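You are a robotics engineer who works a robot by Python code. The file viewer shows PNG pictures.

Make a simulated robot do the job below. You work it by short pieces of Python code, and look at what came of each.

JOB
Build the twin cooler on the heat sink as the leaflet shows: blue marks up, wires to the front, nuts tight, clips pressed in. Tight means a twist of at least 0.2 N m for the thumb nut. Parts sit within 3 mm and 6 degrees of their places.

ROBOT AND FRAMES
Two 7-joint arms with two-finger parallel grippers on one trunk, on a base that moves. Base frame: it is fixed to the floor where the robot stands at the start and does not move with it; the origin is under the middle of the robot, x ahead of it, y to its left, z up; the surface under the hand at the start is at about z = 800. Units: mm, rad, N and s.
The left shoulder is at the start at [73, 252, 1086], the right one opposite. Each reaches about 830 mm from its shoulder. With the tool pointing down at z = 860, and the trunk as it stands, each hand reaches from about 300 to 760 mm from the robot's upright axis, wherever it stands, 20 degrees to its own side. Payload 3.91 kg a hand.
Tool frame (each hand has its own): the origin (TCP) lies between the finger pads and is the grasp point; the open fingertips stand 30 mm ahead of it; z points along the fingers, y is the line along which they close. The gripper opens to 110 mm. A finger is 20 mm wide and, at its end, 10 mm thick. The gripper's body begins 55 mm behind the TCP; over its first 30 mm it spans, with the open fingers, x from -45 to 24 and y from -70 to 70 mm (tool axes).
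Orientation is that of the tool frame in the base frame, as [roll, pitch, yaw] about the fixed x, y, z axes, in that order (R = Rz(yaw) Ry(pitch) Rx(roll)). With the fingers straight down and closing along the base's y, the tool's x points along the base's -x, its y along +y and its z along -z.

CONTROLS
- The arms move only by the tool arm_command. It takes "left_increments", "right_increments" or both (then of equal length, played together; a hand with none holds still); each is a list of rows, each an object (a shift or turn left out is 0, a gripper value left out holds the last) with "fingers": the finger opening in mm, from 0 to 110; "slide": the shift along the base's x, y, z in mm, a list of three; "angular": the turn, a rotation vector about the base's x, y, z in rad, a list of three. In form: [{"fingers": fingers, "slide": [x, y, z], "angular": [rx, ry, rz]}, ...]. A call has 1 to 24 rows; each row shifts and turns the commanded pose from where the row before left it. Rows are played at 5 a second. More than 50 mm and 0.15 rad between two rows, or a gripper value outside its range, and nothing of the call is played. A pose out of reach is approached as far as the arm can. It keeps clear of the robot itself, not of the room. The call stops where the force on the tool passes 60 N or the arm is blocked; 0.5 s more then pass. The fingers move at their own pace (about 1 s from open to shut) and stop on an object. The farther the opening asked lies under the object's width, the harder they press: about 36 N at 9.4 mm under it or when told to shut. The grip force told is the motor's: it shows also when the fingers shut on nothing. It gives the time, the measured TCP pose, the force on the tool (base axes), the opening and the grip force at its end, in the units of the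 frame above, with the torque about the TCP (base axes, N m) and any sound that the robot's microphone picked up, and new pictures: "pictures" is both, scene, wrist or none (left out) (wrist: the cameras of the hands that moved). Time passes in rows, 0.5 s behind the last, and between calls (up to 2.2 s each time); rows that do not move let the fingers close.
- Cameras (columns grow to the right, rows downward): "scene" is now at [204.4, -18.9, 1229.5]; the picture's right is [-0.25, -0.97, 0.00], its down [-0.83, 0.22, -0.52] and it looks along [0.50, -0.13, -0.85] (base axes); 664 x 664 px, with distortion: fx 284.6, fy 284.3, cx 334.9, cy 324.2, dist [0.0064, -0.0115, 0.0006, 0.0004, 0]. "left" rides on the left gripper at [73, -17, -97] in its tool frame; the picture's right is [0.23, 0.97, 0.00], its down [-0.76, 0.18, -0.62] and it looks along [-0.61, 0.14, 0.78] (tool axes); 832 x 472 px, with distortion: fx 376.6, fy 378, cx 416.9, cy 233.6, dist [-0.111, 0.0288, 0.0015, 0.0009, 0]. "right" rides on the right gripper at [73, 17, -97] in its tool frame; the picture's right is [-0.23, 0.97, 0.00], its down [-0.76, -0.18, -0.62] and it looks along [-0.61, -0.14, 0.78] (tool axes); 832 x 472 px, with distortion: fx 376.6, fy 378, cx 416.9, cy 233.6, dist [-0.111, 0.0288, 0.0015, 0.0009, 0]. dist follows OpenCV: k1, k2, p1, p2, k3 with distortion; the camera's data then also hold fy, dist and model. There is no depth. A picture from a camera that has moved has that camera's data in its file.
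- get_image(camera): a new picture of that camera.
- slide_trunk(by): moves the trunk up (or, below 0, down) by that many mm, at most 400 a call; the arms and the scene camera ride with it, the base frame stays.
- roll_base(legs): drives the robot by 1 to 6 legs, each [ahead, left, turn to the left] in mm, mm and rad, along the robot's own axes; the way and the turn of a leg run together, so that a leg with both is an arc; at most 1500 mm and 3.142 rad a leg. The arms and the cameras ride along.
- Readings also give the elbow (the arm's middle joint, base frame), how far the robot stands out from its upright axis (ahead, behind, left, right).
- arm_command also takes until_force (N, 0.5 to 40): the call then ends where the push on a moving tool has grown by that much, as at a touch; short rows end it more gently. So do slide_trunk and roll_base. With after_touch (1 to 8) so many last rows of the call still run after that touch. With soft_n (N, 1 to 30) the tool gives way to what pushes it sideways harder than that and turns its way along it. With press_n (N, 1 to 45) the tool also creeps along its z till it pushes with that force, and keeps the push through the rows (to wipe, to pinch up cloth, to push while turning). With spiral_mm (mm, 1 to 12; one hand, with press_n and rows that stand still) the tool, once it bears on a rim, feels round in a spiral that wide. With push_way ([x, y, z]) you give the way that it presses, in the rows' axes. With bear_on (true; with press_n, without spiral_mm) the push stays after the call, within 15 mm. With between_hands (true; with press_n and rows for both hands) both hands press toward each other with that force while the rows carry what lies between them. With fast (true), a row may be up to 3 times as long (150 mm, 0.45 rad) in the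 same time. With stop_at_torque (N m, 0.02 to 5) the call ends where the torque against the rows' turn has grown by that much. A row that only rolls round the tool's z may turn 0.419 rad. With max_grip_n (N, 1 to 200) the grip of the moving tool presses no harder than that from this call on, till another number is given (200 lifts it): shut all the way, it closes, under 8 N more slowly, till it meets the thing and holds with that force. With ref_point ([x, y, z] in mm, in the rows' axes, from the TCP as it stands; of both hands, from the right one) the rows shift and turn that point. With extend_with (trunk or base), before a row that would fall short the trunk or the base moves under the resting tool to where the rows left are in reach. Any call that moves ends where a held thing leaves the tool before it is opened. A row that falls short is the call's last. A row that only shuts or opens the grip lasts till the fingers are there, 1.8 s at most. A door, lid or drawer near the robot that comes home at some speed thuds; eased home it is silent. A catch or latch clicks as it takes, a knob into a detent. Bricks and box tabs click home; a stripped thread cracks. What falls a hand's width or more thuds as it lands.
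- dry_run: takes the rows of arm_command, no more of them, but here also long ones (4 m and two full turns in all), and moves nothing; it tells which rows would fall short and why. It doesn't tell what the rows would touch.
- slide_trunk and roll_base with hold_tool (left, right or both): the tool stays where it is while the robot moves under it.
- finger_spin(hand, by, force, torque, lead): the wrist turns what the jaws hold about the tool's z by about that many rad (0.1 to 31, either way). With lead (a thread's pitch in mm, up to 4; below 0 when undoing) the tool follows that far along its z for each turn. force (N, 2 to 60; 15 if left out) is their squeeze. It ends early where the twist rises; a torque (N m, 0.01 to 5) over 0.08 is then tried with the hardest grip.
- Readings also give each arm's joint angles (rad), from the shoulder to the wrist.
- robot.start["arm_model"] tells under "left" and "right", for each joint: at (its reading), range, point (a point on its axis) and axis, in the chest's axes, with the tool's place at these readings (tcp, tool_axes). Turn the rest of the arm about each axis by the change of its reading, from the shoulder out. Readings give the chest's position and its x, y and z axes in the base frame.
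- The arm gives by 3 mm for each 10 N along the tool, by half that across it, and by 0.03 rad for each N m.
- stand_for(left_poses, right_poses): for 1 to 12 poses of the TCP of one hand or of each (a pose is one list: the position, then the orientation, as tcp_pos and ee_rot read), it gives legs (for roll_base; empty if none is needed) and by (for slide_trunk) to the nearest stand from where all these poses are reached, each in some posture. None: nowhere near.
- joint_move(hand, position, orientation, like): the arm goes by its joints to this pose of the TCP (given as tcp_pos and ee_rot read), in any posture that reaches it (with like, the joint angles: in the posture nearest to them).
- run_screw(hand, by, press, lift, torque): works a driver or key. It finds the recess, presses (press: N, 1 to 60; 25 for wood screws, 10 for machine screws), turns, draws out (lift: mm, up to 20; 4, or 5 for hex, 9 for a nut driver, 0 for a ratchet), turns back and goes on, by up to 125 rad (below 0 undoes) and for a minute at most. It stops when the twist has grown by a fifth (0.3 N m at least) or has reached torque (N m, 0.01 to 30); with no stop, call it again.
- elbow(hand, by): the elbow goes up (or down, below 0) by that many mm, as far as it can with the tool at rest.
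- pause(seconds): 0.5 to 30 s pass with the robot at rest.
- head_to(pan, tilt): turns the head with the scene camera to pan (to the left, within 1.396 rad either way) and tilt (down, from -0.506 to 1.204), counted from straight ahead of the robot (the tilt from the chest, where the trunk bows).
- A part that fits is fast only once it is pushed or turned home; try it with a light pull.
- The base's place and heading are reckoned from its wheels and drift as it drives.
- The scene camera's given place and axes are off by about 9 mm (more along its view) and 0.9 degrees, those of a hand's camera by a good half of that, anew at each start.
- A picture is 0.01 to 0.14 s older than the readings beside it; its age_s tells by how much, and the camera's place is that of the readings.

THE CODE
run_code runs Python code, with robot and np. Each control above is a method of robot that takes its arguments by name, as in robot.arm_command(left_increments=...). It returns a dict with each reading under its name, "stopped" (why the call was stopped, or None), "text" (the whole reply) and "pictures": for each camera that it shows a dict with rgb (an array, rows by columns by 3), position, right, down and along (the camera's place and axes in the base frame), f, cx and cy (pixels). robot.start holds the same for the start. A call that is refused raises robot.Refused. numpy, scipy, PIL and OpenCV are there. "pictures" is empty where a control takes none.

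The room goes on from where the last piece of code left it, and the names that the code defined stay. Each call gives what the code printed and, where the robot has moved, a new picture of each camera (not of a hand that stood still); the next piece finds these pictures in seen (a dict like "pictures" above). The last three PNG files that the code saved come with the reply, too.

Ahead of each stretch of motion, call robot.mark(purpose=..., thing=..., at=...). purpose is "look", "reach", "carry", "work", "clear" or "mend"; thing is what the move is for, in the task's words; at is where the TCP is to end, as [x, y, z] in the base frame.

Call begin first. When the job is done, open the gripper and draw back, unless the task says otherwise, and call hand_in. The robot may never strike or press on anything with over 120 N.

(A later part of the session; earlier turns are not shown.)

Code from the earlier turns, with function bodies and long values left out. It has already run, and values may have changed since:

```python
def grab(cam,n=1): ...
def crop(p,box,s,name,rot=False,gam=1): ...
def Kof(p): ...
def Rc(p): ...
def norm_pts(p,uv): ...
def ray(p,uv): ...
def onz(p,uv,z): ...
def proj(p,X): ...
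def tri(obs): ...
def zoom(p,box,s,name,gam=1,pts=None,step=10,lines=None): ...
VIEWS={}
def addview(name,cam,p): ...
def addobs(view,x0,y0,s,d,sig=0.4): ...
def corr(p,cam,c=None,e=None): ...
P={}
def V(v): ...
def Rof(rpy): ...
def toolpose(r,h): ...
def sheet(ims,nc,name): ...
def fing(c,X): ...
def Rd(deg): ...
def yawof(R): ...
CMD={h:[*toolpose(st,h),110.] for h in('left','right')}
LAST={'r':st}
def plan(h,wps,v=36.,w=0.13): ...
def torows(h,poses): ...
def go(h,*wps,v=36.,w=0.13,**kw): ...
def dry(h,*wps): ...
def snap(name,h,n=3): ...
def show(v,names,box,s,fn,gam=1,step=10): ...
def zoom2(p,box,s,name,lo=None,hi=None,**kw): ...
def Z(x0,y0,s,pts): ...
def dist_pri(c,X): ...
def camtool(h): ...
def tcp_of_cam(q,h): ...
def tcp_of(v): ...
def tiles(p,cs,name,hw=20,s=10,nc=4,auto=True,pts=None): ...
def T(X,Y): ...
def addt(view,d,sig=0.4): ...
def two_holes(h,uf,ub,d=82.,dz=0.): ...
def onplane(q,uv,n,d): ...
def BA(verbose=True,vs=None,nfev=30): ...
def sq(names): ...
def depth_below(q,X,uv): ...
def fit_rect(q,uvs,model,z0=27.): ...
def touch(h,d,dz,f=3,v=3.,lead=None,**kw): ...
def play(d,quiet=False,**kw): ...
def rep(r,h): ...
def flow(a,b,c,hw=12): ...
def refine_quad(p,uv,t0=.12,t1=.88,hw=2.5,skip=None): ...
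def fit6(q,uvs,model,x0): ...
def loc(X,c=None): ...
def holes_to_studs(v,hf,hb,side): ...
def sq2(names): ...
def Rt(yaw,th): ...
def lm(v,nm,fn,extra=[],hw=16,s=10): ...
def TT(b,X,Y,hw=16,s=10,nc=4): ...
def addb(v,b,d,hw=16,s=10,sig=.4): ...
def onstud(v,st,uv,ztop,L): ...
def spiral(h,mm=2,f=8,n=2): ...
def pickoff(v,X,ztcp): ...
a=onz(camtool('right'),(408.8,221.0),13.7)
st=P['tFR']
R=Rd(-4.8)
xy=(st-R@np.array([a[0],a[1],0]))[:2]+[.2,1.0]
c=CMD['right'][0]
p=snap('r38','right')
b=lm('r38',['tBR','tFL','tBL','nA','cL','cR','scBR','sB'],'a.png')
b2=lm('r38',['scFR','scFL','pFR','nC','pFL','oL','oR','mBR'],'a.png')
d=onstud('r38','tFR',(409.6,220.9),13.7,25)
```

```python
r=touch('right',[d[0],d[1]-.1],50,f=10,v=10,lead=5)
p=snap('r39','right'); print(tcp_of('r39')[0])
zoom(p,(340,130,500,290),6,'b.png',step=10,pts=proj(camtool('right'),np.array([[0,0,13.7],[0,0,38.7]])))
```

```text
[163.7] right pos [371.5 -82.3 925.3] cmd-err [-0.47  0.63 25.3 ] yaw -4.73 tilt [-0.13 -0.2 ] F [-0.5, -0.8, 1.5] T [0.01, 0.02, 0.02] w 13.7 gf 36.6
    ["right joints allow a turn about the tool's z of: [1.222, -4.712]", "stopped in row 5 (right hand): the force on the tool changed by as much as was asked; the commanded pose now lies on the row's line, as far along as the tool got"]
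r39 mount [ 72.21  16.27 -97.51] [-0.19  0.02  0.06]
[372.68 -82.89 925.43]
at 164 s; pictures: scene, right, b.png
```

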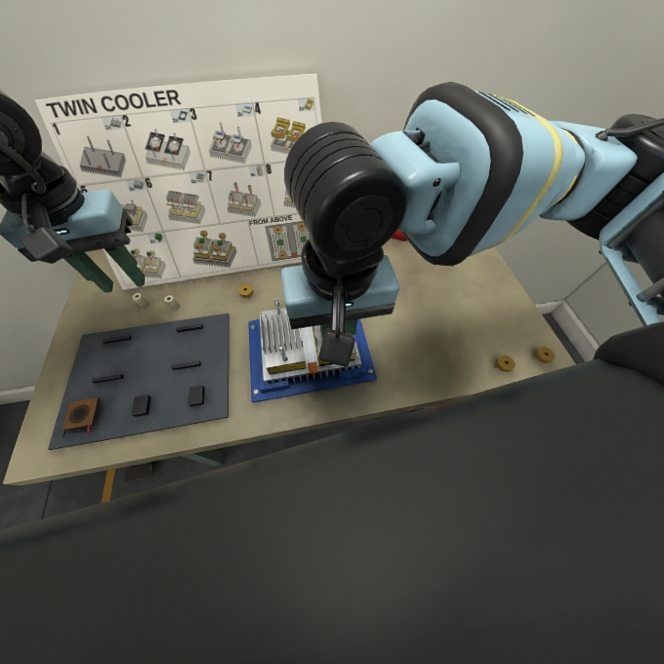

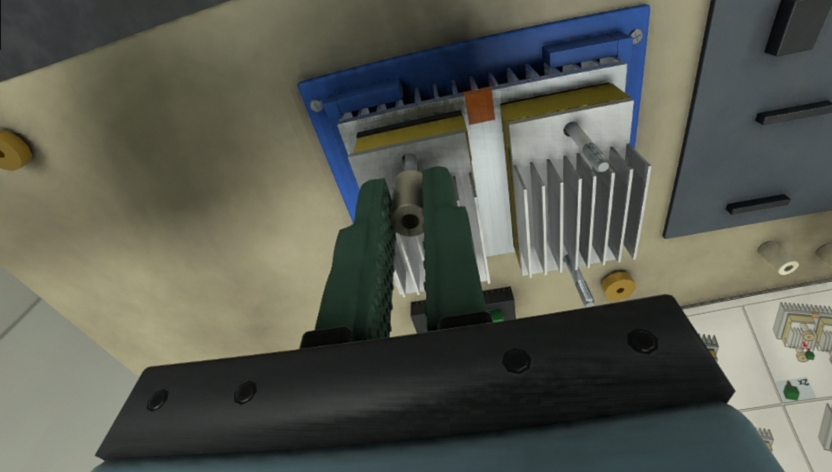

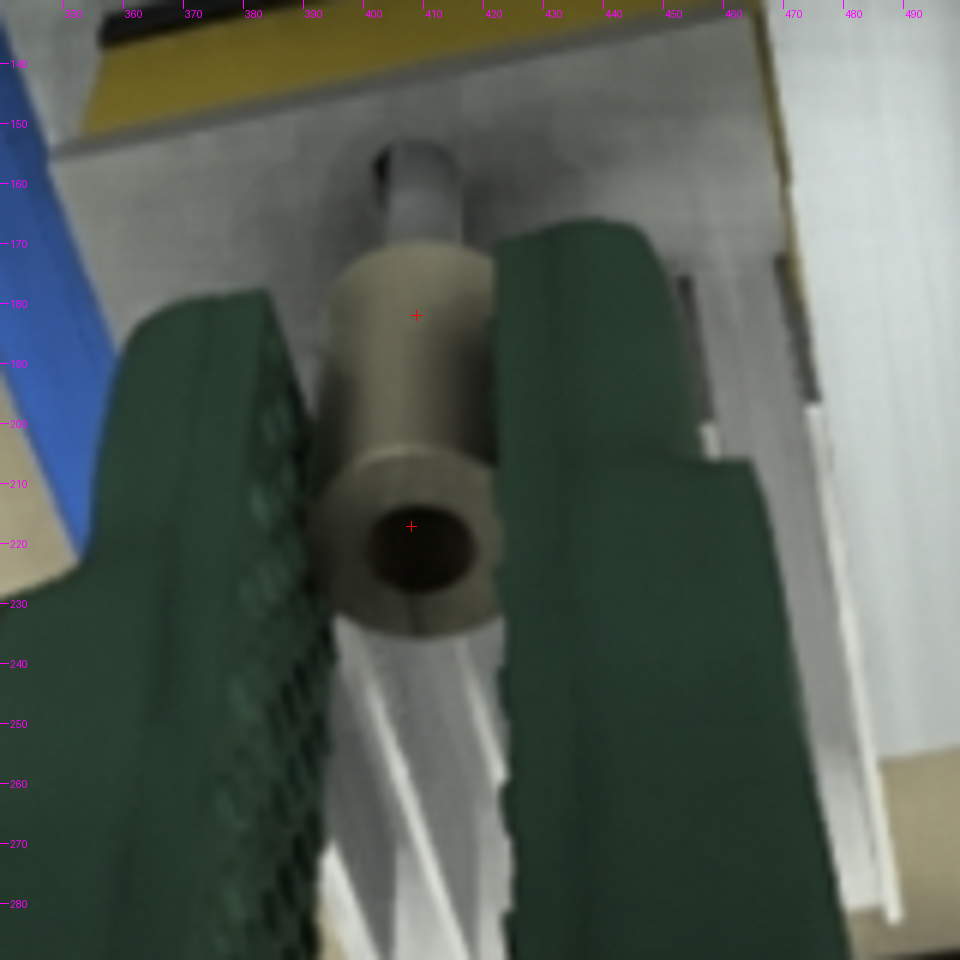

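```python
robot.mark(purpose='work',thing='second spacer',at=[372,-83,903])
def press(h,f=8,n=10,**kw):
    r=robot.arm_command(**{h+'_increments':[{'slide':[0,0,0]}]*n},press_n=f,**kw); LAST['r']=r; rep(r,h)
    t,R=toolpose(r,h); CMD[h][0]=t; CMD[h][1]=R; return r
r=press('right',8,10,soft_n=1)
p=snap('r40','right'); print(tcp_of('r40')[0])
zoom(p,(340,130,500,290),6,'b.png',step=10,pts=proj(camtool('right'),np.array([[0,0,13.7],[0,0,38.7]])))
```

```text
[165.8] right pos [371.5 -82.2 925.3] cmd-err [-0.47  0.73  0.  ] yaw -4.73 tilt [-0.01 -0.15] F [-0.4, -0.7, 7.8] T [-0.02, 0.05, -0.06] w 13.7 gf 35.7
    ["right joints allow a turn about the tool's z of: [1.222, -4.712]"]
r40 mount [ 72.12  16.35 -97.54] [-0.14  0.09  0.03]
[372.68 -82.75 925.39]
at 166 s; pictures: scene, b.png
```

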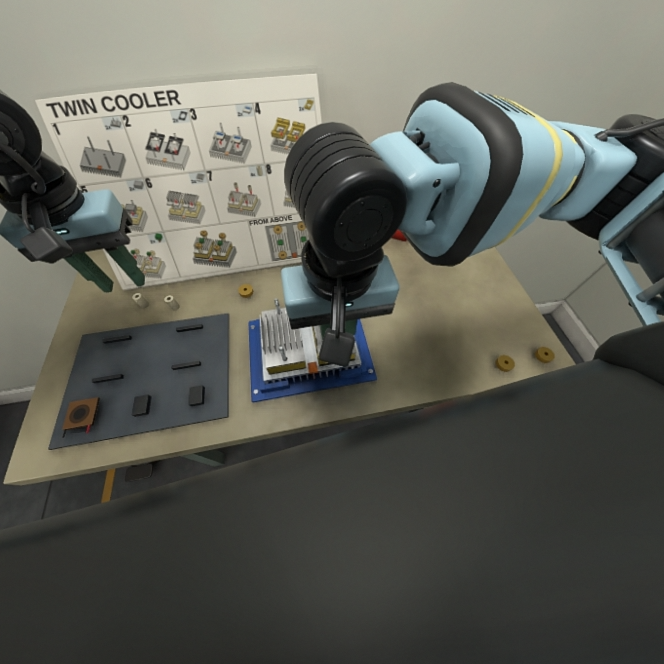

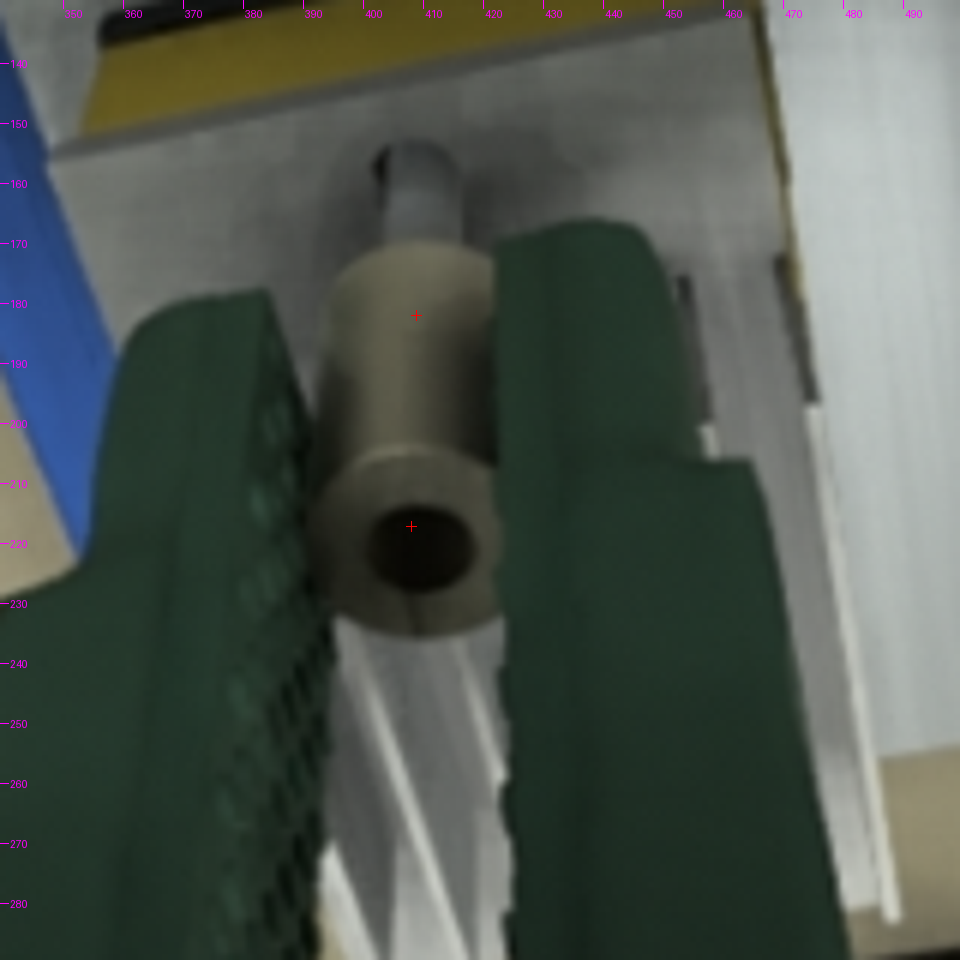

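```python
r=spiral('right',1.2,8)
p=snap('r41','right'); print(tcp_of('r41')[0])
zoom(p,(340,130,500,290),6,'b.png',step=10,pts=proj(camtool('right'),np.array([[0,0,13.7],[0,0,38.7]])))
```

```text
[169.5] right pos [372.  -83.9 904.5] cmd-err [  0.5  -1.7 -20.8] yaw -4.73 tilt [-0.13 -0.2 ] F [0.2, -0.7, 0.7] T [0.06, 0.01, 0.03] w 13.7 gf 36.1
    ["right joints allow a turn about the tool's z of: [1.222, -4.712]", 'the right tool went since the first touch: [-0.1, 0.3, -20.8]', 'stopped in row 2 (right hand): it sank and bears again, or is held from two sides; the commanded pose is now the measured one']
r41 mount [ 73.67  18.15 -97.02] [-0.2   0.06 -0.01]
[371.86 -82.38 904.08]
at 170 s; pictures: scene, right, b.png
```

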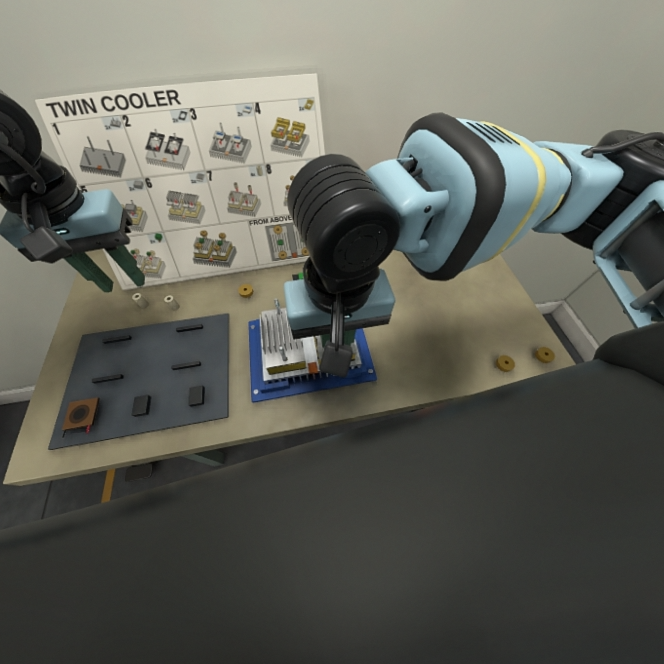

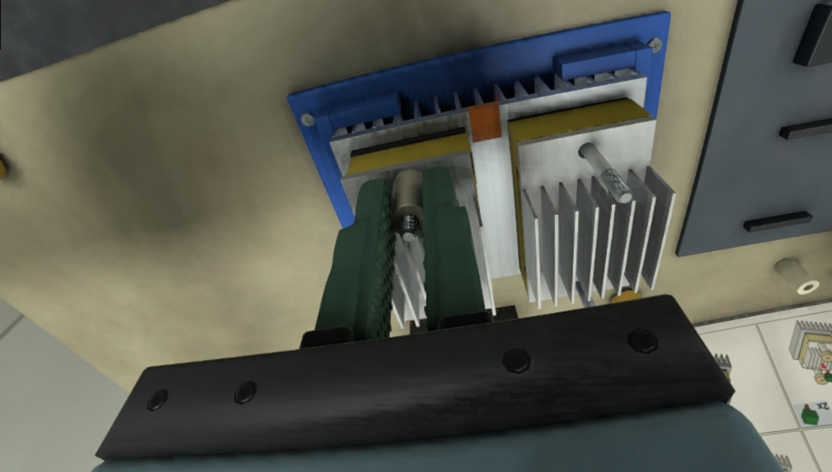

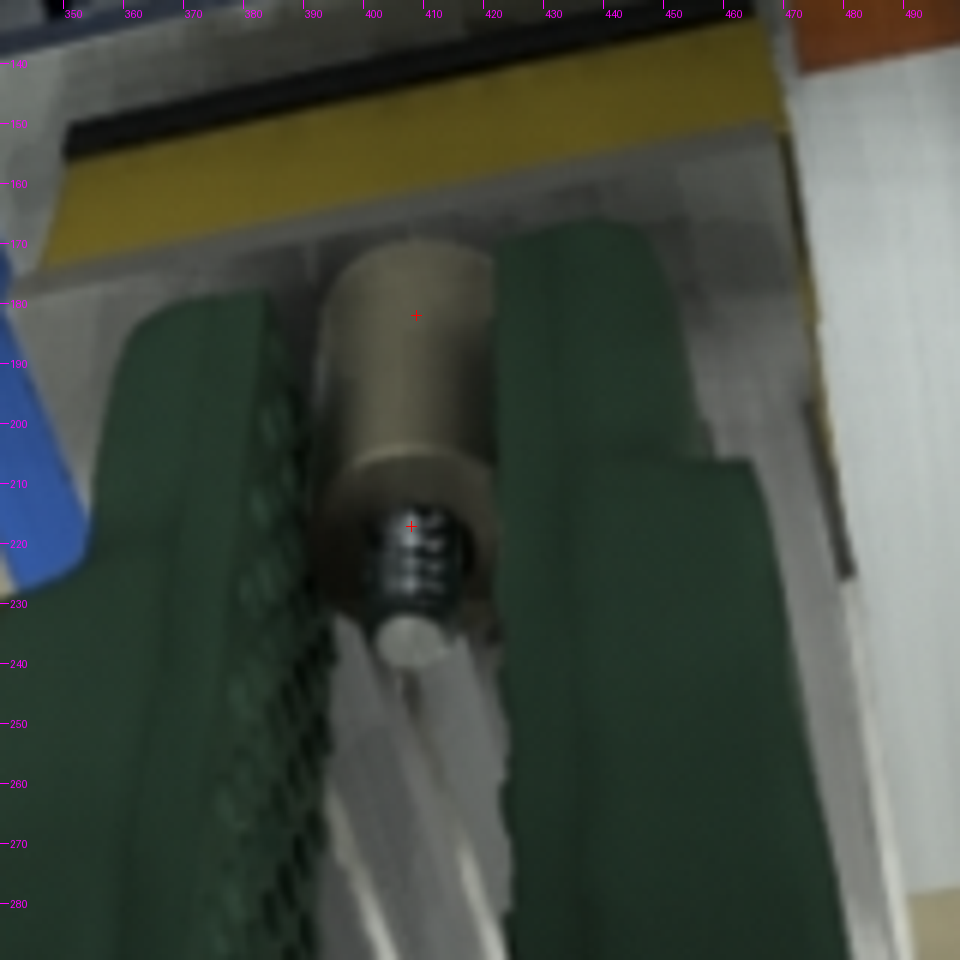

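```python
zoom(VIEWS['r24'][1],(70,60,200,300),5,'a.png',gam=.8)
zoom(VIEWS['r22'][1],(215,25,285,90),14,'b.png')
print([ (j.get('range') if isinstance(j,dict) else j) for j in robot.start['arm_model']['right'].get('joints',[])] if isinstance(robot.start['arm_model']['right'],dict) else robot.start['arm_model']['right'])
print(robot.start['arm_model']['right'].keys())
```

```text
[]
dict_keys(['at', 'range', 'point', 'axis', 'slides', 'tcp', 'tool_axes'])
at 170 s; pictures: a.png, b.png
```

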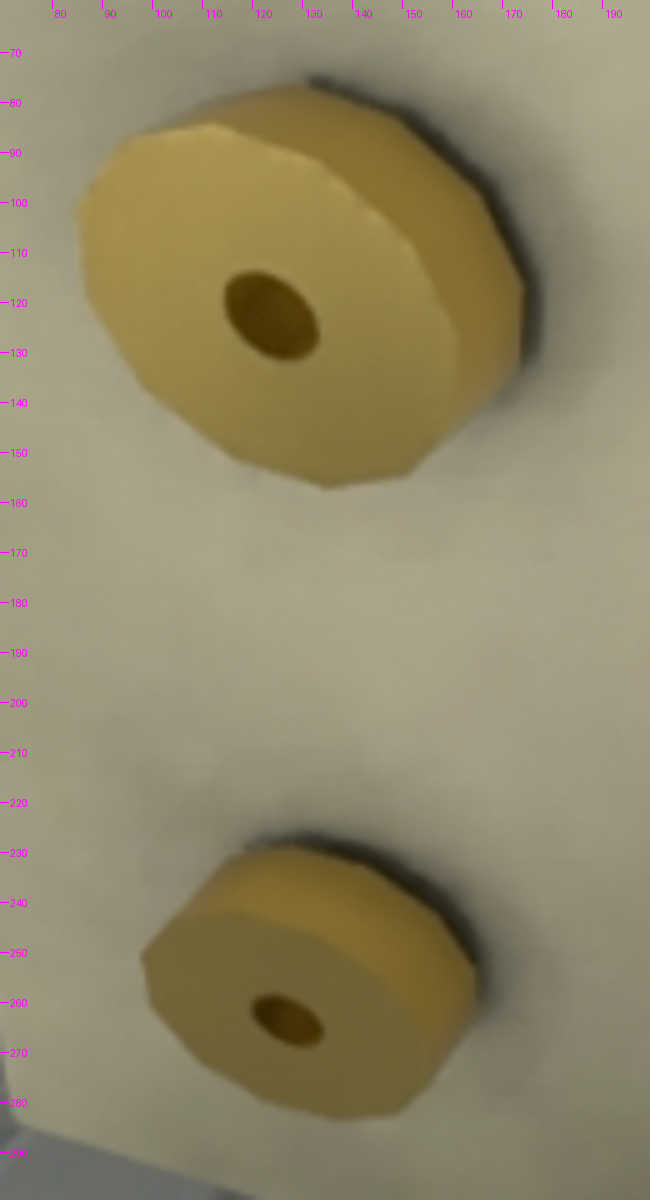

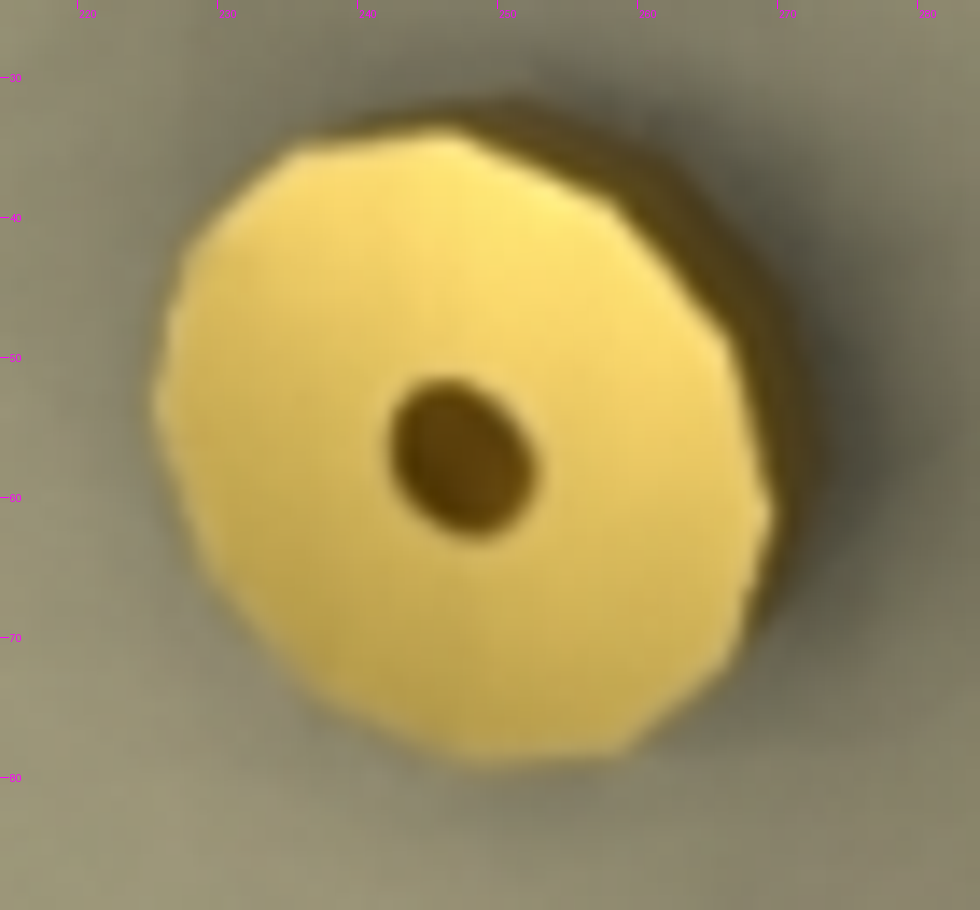

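```python
print(robot.start['arm_model']['right']['range'])
def nutang(v,x0,y0,s,c,pts,z=812.9):
    q=V(v); f=lambda X,Y:(x0+X/s-.5,y0+Y/s-.5)
    C=onz(q,f(*c),z); D=np.array([onz(q,f(*x),z)-C for x in pts]); a=np.degrees(np.arctan2(D[:,1],D[:,0]))
    m=np.degrees(np.angle(np.mean(np.exp(1j*np.radians(a)*12))))/12%30
    print(C,np.round(a%30,1),np.round(np.linalg.norm(D,axis=1),1),'corner',m); return m
aC=nutang('r22',215,25,14,(463,461),[(297,149),(455,128),(612,202),(733,343),(774,512),(728,668),(626,755),(185,255),(152,410)])
aC2=nutang('r24',70,60,5,(272,316),[(212,123),(128,138),(78,205),(86,297),(143,388),(235,459),(329,490),(408,476),(318,160),(413,243)])
aD=nutang('r24',70,60,5,(288,1021),[(140,956),(150,1005),(198,1062),(265,1103),(338,1122),(398,1115)])
print({k:P[k] for k in ['nA','nB','nC','nD']})
```

```text
[[-1.15192, 2.96706], [-0.40143, 2.56563], [-2.56563, 2.56563], [0.03491, 2.51327], [-2.86234, 2.86234], [-2.00713, 2.00713], [-3.00197, 3.00197]]
[ 303.9  -354.21  812.9 ] [12.7 12.9 14.  14.  14.  12.  13.8 13.6 13.8] [13.6 13.9 13.7 13.8 13.6 13.5 13.7 13.5 13.6] corner 13.420354040827748
[ 303.6  -354.84  812.9 ] [13.8 11.7 13.5 13.9 13.6 14.9 14.4 13.7 13.9 12.5] [13.5 13.4 13.4 13.6 13.6 13.6 13.7 13.5 13.5 13.6] corner 13.589711995631895
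[ 299.22 -429.52  812.9 ] [15.9 14.  16.  15.5 15.5 15.7] [13.5 13.5 13.6 13.7 13.6 13.5] corner 15.440641421437205
{'nA': array([568.45,  40.22, 812.91]), 'nB': array([ 636.14, -470.52,  812.9 ]), 'nC': array([ 303.89, -353.99,  812.92]), 'nD': array([ 299.47, -428.26,  812.92])}
at 170 s; pictures: none, as the robot has not moved
```

```python
c=CMD['right'][0].copy(); nC=P['nC']
wps=[([c[0],c[1],942],),([355,-150,950],Rd(18),42),([nC[0],nC[1]+20,905],Rd(85)),([nC[0],nC[1],888],Rd(88.5)),([nC[0],nC[1],866],)]
dry('right',*wps,([nC[0],nC[1],832],),([374,-83,960],Rd(170)),([374,-83,930],Rd(238.5)))
```

```text
right hand would fall short: row 3, 4 (row 3: joint 4 at its end (1 is at the shoulder); short by 82.0 mm and 0.489 rad; another posture of the arm reaches the last pose; with extend_with the robot looks for a place from which the rows are in reach)
at 170 s; pictures: scene
```

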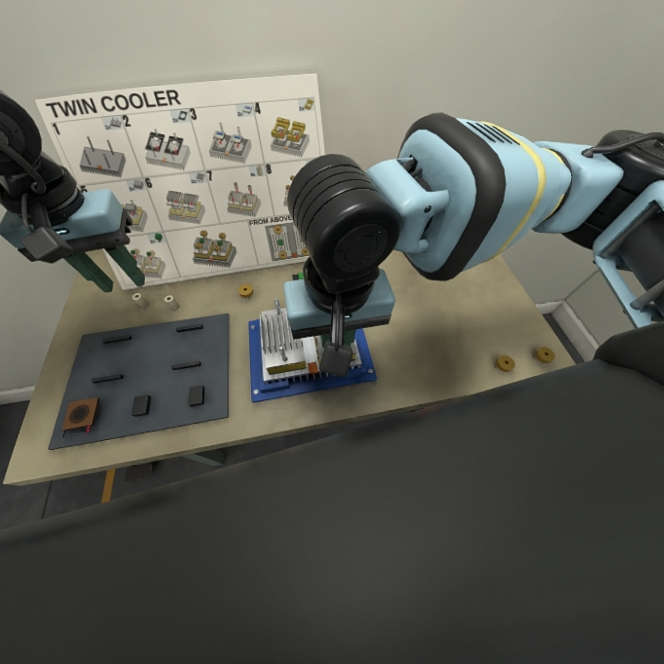

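```python
c=CMD['right'][0].copy(); nD=P['nD']
for n in (nC,nD):
  for z in (900,866,832):
    print(n[:2],z,end=' ')
    dry('right',([c[0],c[1],942],),([385,-200,940],Rd(18)),([370,n[1],z+10],Rd(70)),([n[0],n[1],z],Rd(88.5)))
print(LAST['r']['text'])
```

```text
[ 303.89 -353.99] 900 every row is in reach
[ 303.89 -353.99] 866 every row is in reach
[ 303.89 -353.99] 832 every row is in reach
[ 299.47 -428.26] 900 every row is in reach
[ 299.47 -428.26] 866 every row is in reach
[ 299.47 -428.26] 832 every row is in reach
time: 169.5
left_tcp_pos: [544.1, 197.5, 936.7]
left_ee_rot: [-3.141, -0.003, -3.137]
left_force: [0.4, -0.7, -0.1]
left_mean force: [0.06, -0.06, -0.07]
left_ft_torque: [-0.03, 0.01, 0.03]
left_gripper_width: 33.7
left_finger_force: 0.1
left_joint angles: [2.121, 0.674, -1.489, 1.66, -1.548, 1.663, -2.15]
left_elbow: [348.6, 435.1, 1095.3]
right_tcp_pos: [372.0, -83.9, 904.5]
right_ee_rot: [-3.138, -0.002, 3.059]
right_force: [0.2, -0.7, 0.7]
right_mean force: [-0.24, -0.4, 3.98]
right_ft_torque: [0.06, 0.01, 0.03]
right_gripper_width: 13.7
right_finger_force: 36.1
right_joint angles: [2.009, 0.513, -1.457, 2.203, 1.545, -1.674, 1.765]
right_elbow: [375.3, -389.7, 1065.9]
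right joints allow a turn about the tool's z of: [1.222, -4.712]
the right tool went since the first touch: [-0.1, 0.3, -20.8]
trunk travel left (down, up): [-354.0, 161.0]
robot x, y, heading: [-3.5, -1.0, 0.0]
stands out: [596.0, 305.0, 505.0, 452.0]
chest position: [55.5, 0.3, 1099.2]
chest axes: [[0.8617, 0.0, -0.5075], [0.0, 1.0, 0.0], [0.5075, 0.0, 0.8617]]
head pan, tilt: [-0.255, 1.023]
stopped in row 2 (right hand): it sank and bears again, or is held from two sides; the commanded pose is now the measured one
at 170 s; pictures: scene
```

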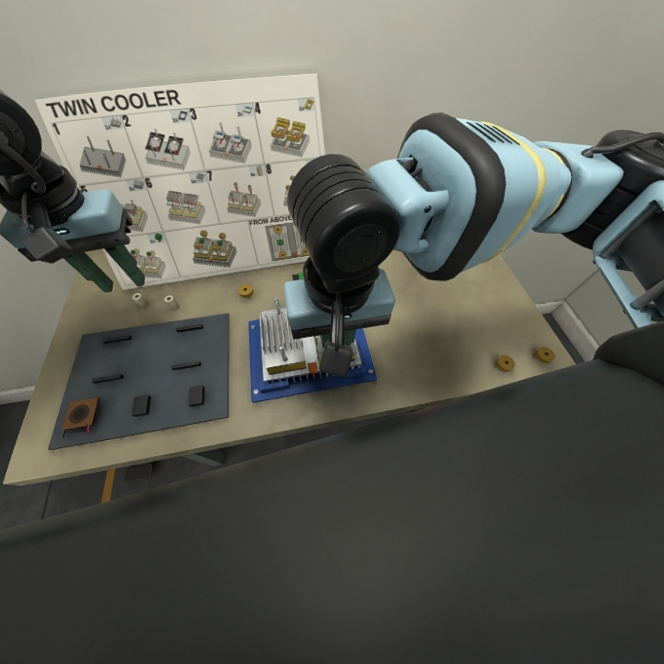

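```python
wps=[([c[0],c[1],942],),([385,-180,945],Rd(20),42),([365,-320,905],Rd(70)),([nC[0]+6,nC[1],880],Rd(88.5)),([nC[0],nC[1],864],)]
dry('right',*wps)
robot.mark(purpose='clear',thing='second spacer',at=[372,-84,942])
r=go('right',(None,None,26),quiet=True)
robot.mark(purpose='reach',thing='first thumb nut',at=[float(nC[0]),float(nC[1]),864])
r=go('right',*wps,v=36,w=.14)
p=snap('r42','right')
sB=P['sB']
robot.mark(purpose='reach',thing='third spacer',at=[float(sB[0]),float(sB[1]),839])
r=go('left',([sB[0],sB[1],898],Rd(-4.8),32),([sB[0],sB[1],873],),v=28)
p=snap('l27','left')
show('l27',['sB','sA','nA','mBR','mBL'],(100,0,732,400),2,'b.png',step=20)
show('r42',['nC','nD','sC','scFR','scBR'],(100,0,732,400),2,'a.png',step=20)
```

```text
every row is in reach
[173.6] right pos [ 304.1 -354.4  863.7] cmd-err [ 0.21 -0.41 -0.3 ] yaw 88.44 tilt [-0.03  0.17] F [-0.4, 0.2, -0.2] T [-0.01, 0.0, -0.03] w 41.5 gf 0.1
    ["right joints allow a turn about the tool's z of: [3.491, -2.269]"]
r42 mount [ 73.11  17.57 -97.61] [0.   0.13 0.03]
[174.8] left pos [571.2 170.1 874.3] cmd-err [-0.53 -2.81  1.3 ] yaw -4.45 tilt [-0.34  0.12] F [0.0, 0.4, 0.3] T [0.01, 0.0, -0.05] w 32.0 gf 0.0
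    ["left joints allow a turn about the tool's z of: [0.698, -5.236]"]
l27 mount [ 73.43 -14.94 -96.59] [ 0.08 -0.13 -0.01]
at 175 s; pictures: scene, right, left, b.png, a.png
```

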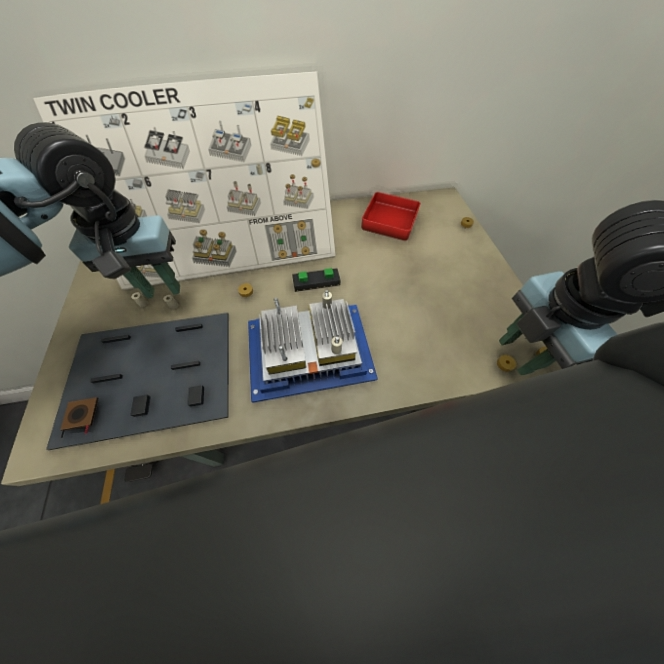

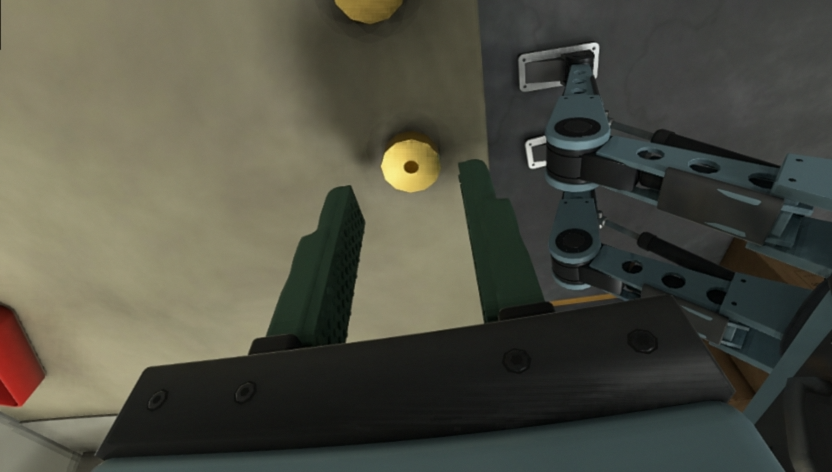

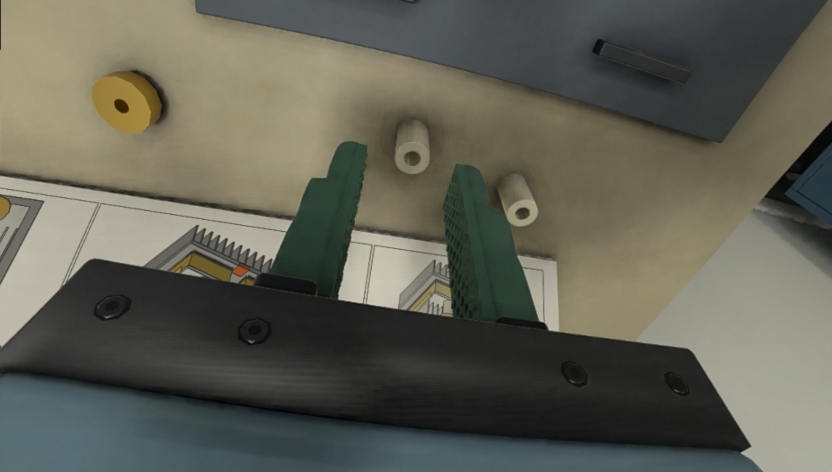

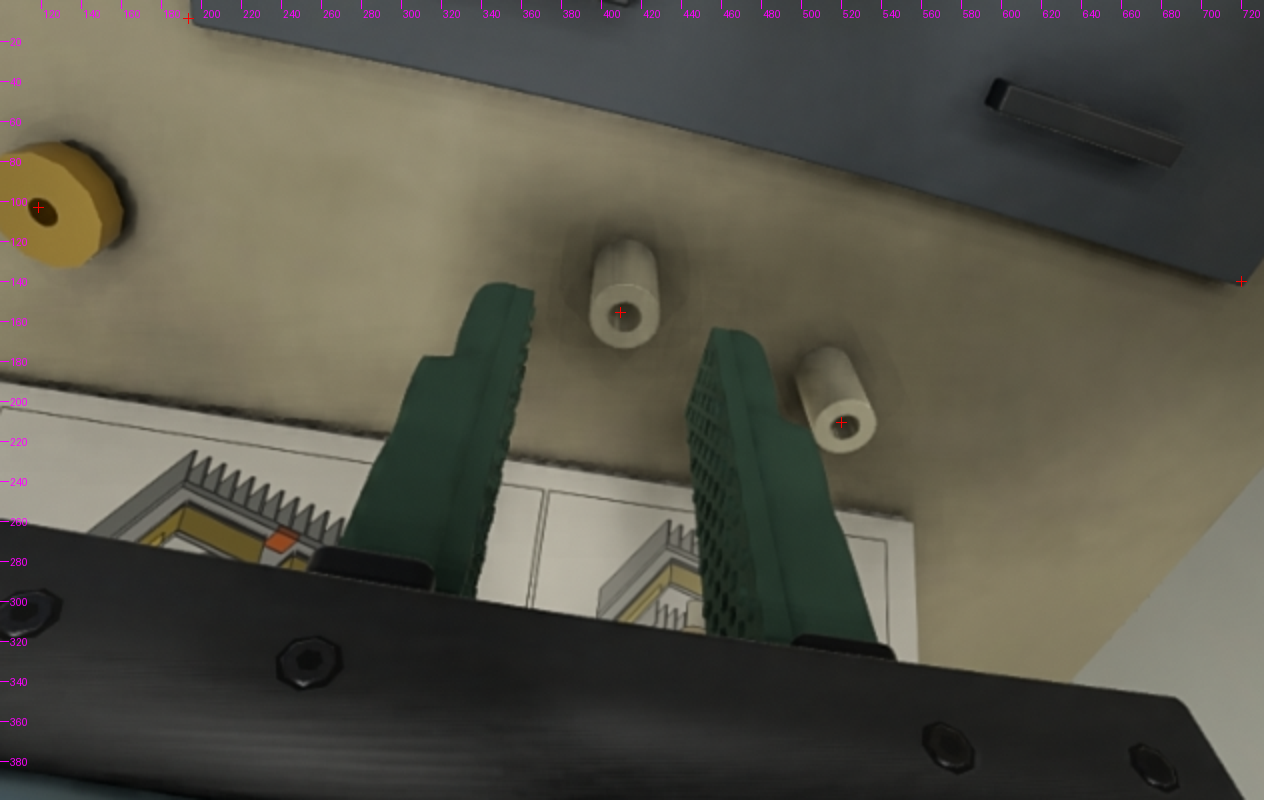

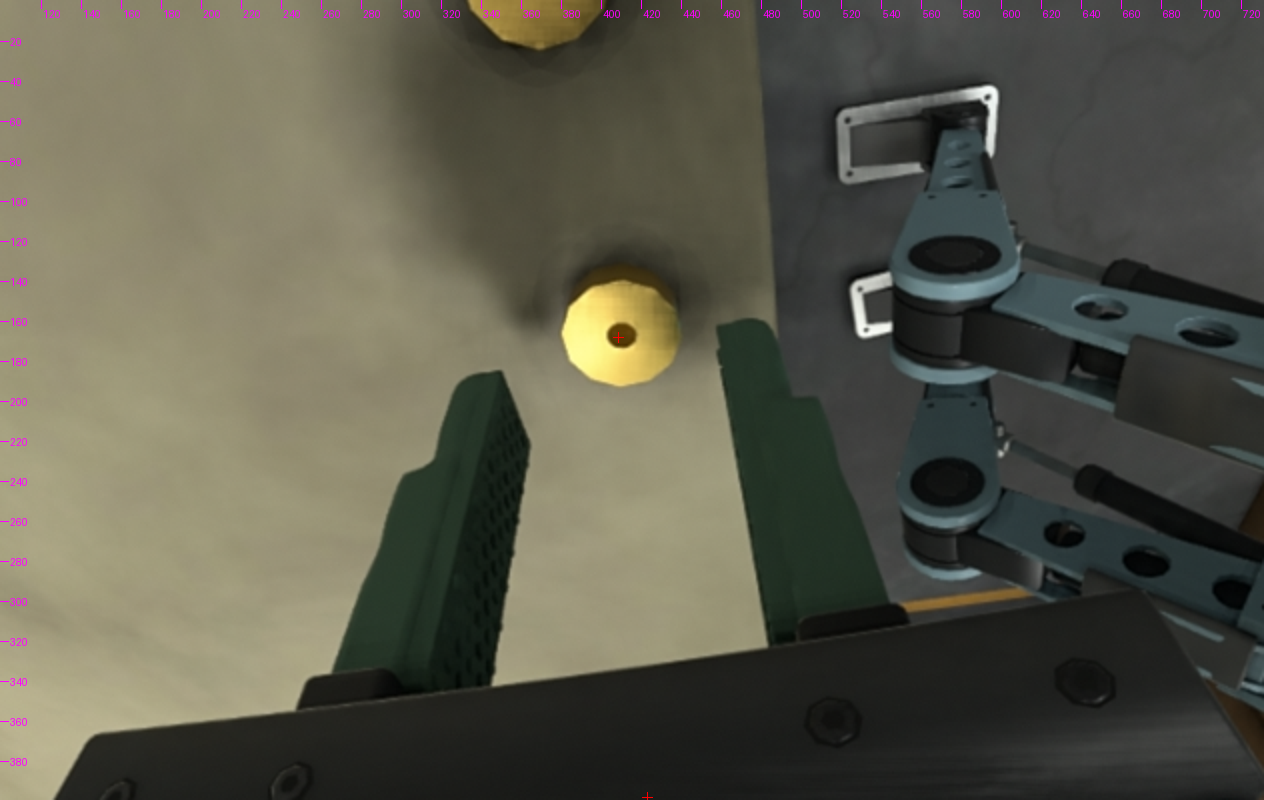

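```python
b=lm('l27',['sB','sA','nA','mBL'],'a.png')
zoom(VIEWS['l27'][1],(85,65,170,140),12,'b.png',gam=.8)
```

```text
at 175 s; pictures: a.png, b.png
```

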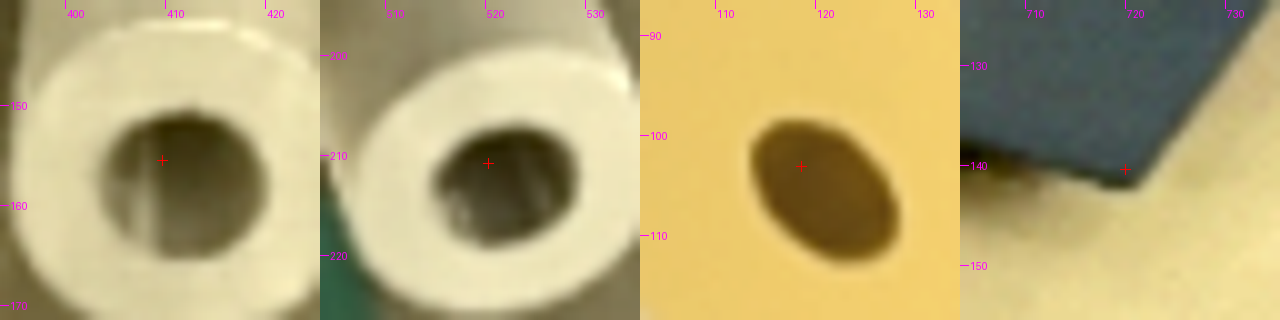

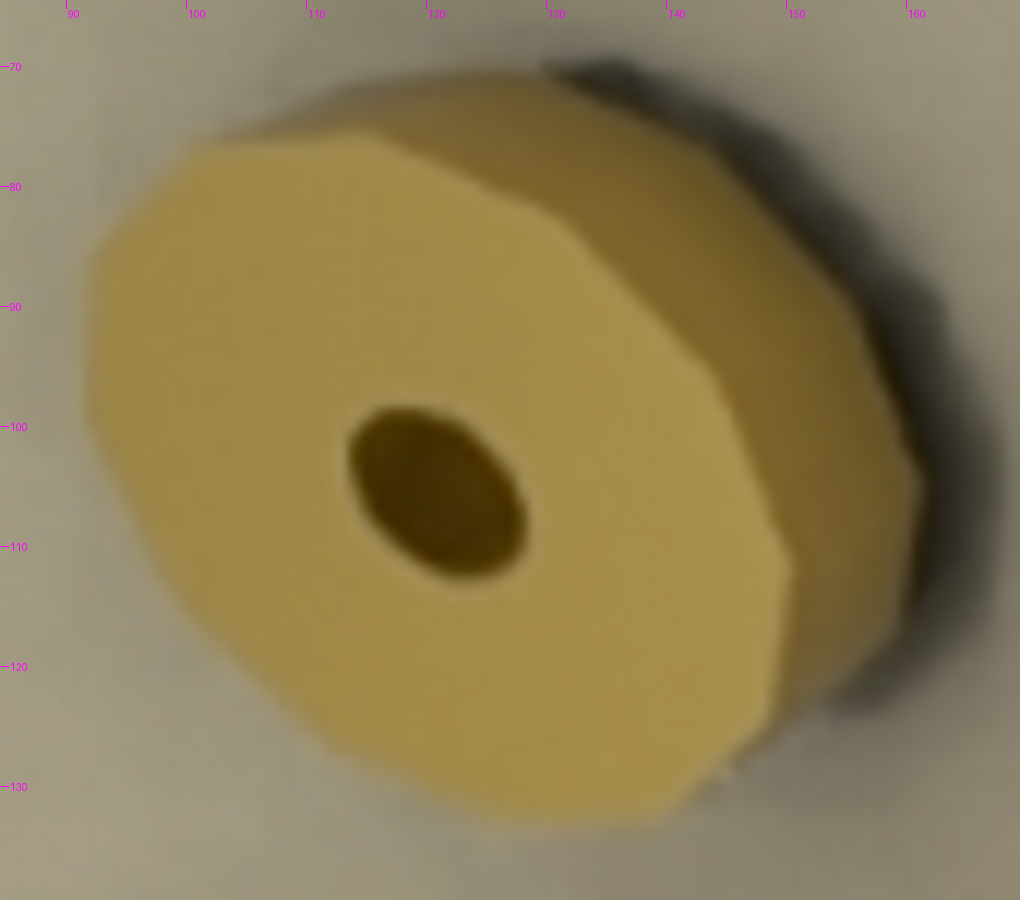

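```python
addb('l27',b,{'sB':(183,185),'sA':(505,186),'nA':(825,191),'mBL':(1139,186)})
BA(['sB','sA','nA'])
aA=nutang('l27',85,65,12,(438,493),[(370,133),(197,143),(92,255),(86,412),(562,218),(718,382),(793,562),(768,730),(660,822),(490,824),(325,745)])
q=V('l27'); f=lambda X,Y:(85+X/12-.5,65+Y/12-.5)
for tp,bt in (((793,562),(925,487)),((718,382),(855,308)),((562,218),(715,157))):
    print(depth_below(q,onz(q,f(*tp),812.9),f(*bt)))
tgt=pickoff('l27',P['sB'],839.3)
r=go('left',(tgt,None,28),v=18)
r=go('left',(None,None,4),max_grip_n=200)
p=snap('l28','left')
zoom(p,(330,110,490,270),6,'a.png',step=10,pts=proj(camtool('left'),np.array([[0,0,13.7],[0,0,38.7]])))
```

```text
cost 236.0 rms 0.32 big: [('l0', 'sC', array([-0.6, -1.3])), ('l1', 'cR', array([-1.3, -0.5])), ('l12', 'tFL', array([0.7, 1.4])), ('l13', 'tFL', array([-0. ,  1.3])), ('r4', 'sC', array([1.4, 0.4])), ('r8', 'B1b', array([1.4, 0. ])), ('r8', 'B1c', array([-1.3,  0.9])), ('r10', 'sB', array([0.3, 1.9])), ('r10', 'mBR', array([-1.5,  0.1])), ('r16', 'nB', array([-1.3,  0.8]))] GP [ 0.86  9.81 29.47] [0.14 0.08 0.53] fing rms 0.55
left mount [ 71.12 -11.78 -97.59] [ 0.3  -0.32  0.24] sd [0.14 0.31 0.34]
right mount [ 81.54  21.37 -99.36] [-0.49  0.4  -0.14] sd [0.16 0.34 0.38]
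sB [571.84 173.02 825.6 ] [0.4  0.31 0.46]
sA [592.48 228.54 825.58] [0.47 0.38 0.46]
nA [568.57  40.3  812.85] [0.36 0.24 0.47]
[568.56  40.35 812.9 ] [23.4 22.9 23.9 22.2 23.9 23.5 24.3 22.3 22.2 21.3 23.6] [13.5 13.5 13.4 13.3 13.6 13.6 13.6 13.6 13.7 13.7 13.5] corner 23.04895643661441
8.900000000000006
9.0
9.200000000000003
tcp [570.92 171.15 873.4 ] yaw -4.47 cmd [571.73 172.91 873.  ] -> [572.65 174.78 838.9 ]
[175.7] left pos [571.6 171.6 838.1] cmd-err [-1.05 -3.18 -0.8 ] yaw -4.50 tilt [-0.4   0.07] F [1.1, 0.0, 0.1] T [0.0, -0.01, -0.01] w 28.1 gf 0.1
    ["left joints allow a turn about the tool's z of: [0.698, -5.236]"]
[176.3] left pos [571.6 172.9 840.7] cmd-err [-1.05 -1.88  1.8 ] yaw -4.45 tilt [-0.35 -0.01] F [0.3, 0.3, 0.4] T [-0.03, 0.02, -0.02] w 13.3 gf 33.7
    ["left joints allow a turn about the tool's z of: [0.698, -5.236]"]
l28 mount [ 73.28 -18.45 -96.85] [-0.07 -0.15  0.06]
at 176 s; pictures: scene, left, a.png
```

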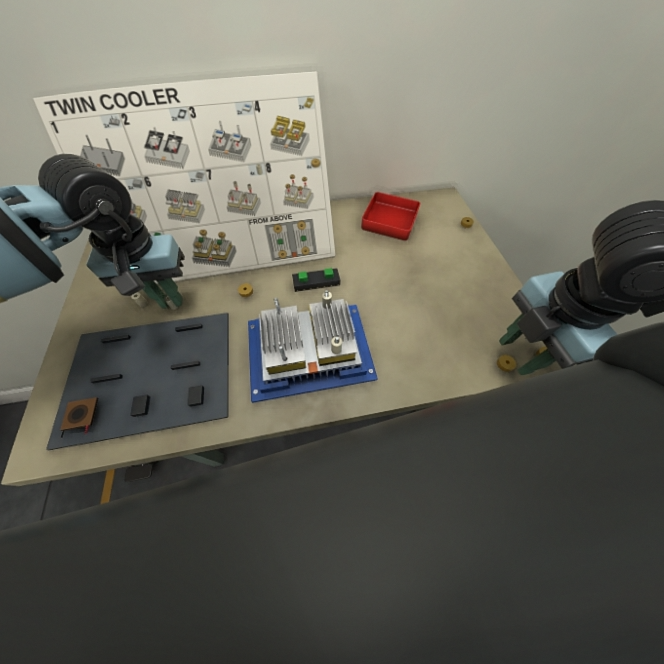

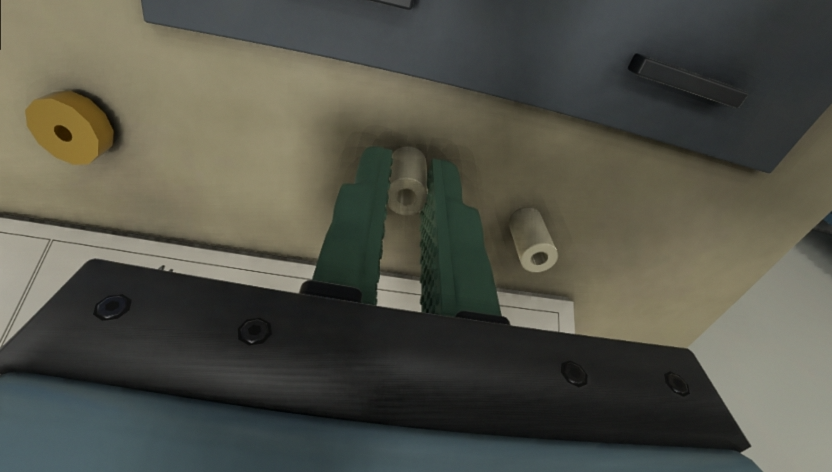

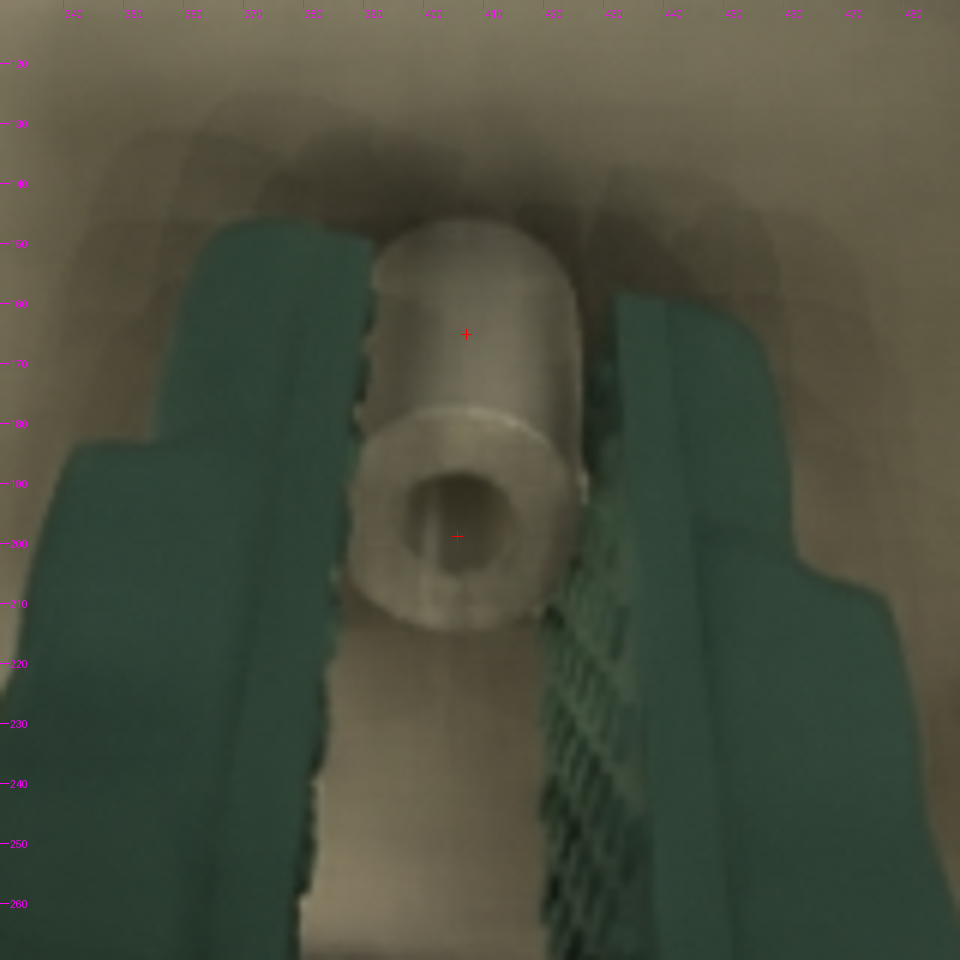

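```python
b=lm('l28',['sA','nA','mBL','mBR'],'c.png')
st=P['tBL']; R=Rd(-4.8); a=onz(camtool('left'),(406.2,196.8),14); print(a)
xy=(st-R@np.array([a[0],a[1],0]))[:2]+[.6,1.2]
robot.mark(purpose='carry',thing='third spacer',at=[float(xy[0]),float(xy[1]),903])
c=CMD['left'][0]
r=go('left',([c[0]-2,c[1]-2,870],),([505,70,955],),([xy[0]+6,xy[1]+14,976],R),([*xy,969],),([*xy,950],),v=34)
p=snap('l29','left')
b2=lm('l29',['nA','cL','cR','scBL','sA','mBR','tBR','mBL'],'a.png')
zoom(p,(330,110,490,270),6,'b.png',step=10,pts=proj(camtool('left'),np.array([[0,0,13.7],[0,0,38.7]])))
```

```text
[ 0.7   0.03 14.  ]
[178.8] left pos [462.9 -16.2 951.6] cmd-err [-0.25 -3.06  1.6 ] yaw -4.45 tilt [-0.35 -0.01] F [-0.1, 0.2, -0.3] T [-0.04, 0.0, 0.02] w 13.3 gf 33.0
    ["left joints allow a turn about the tool's z of: [1.222, -4.712]"]
l29 mount [ 73.74 -15.07 -96.55] [-0.09 -0.09  0.04]
at 179 s; pictures: scene, left, c.png, a.png, b.png
```

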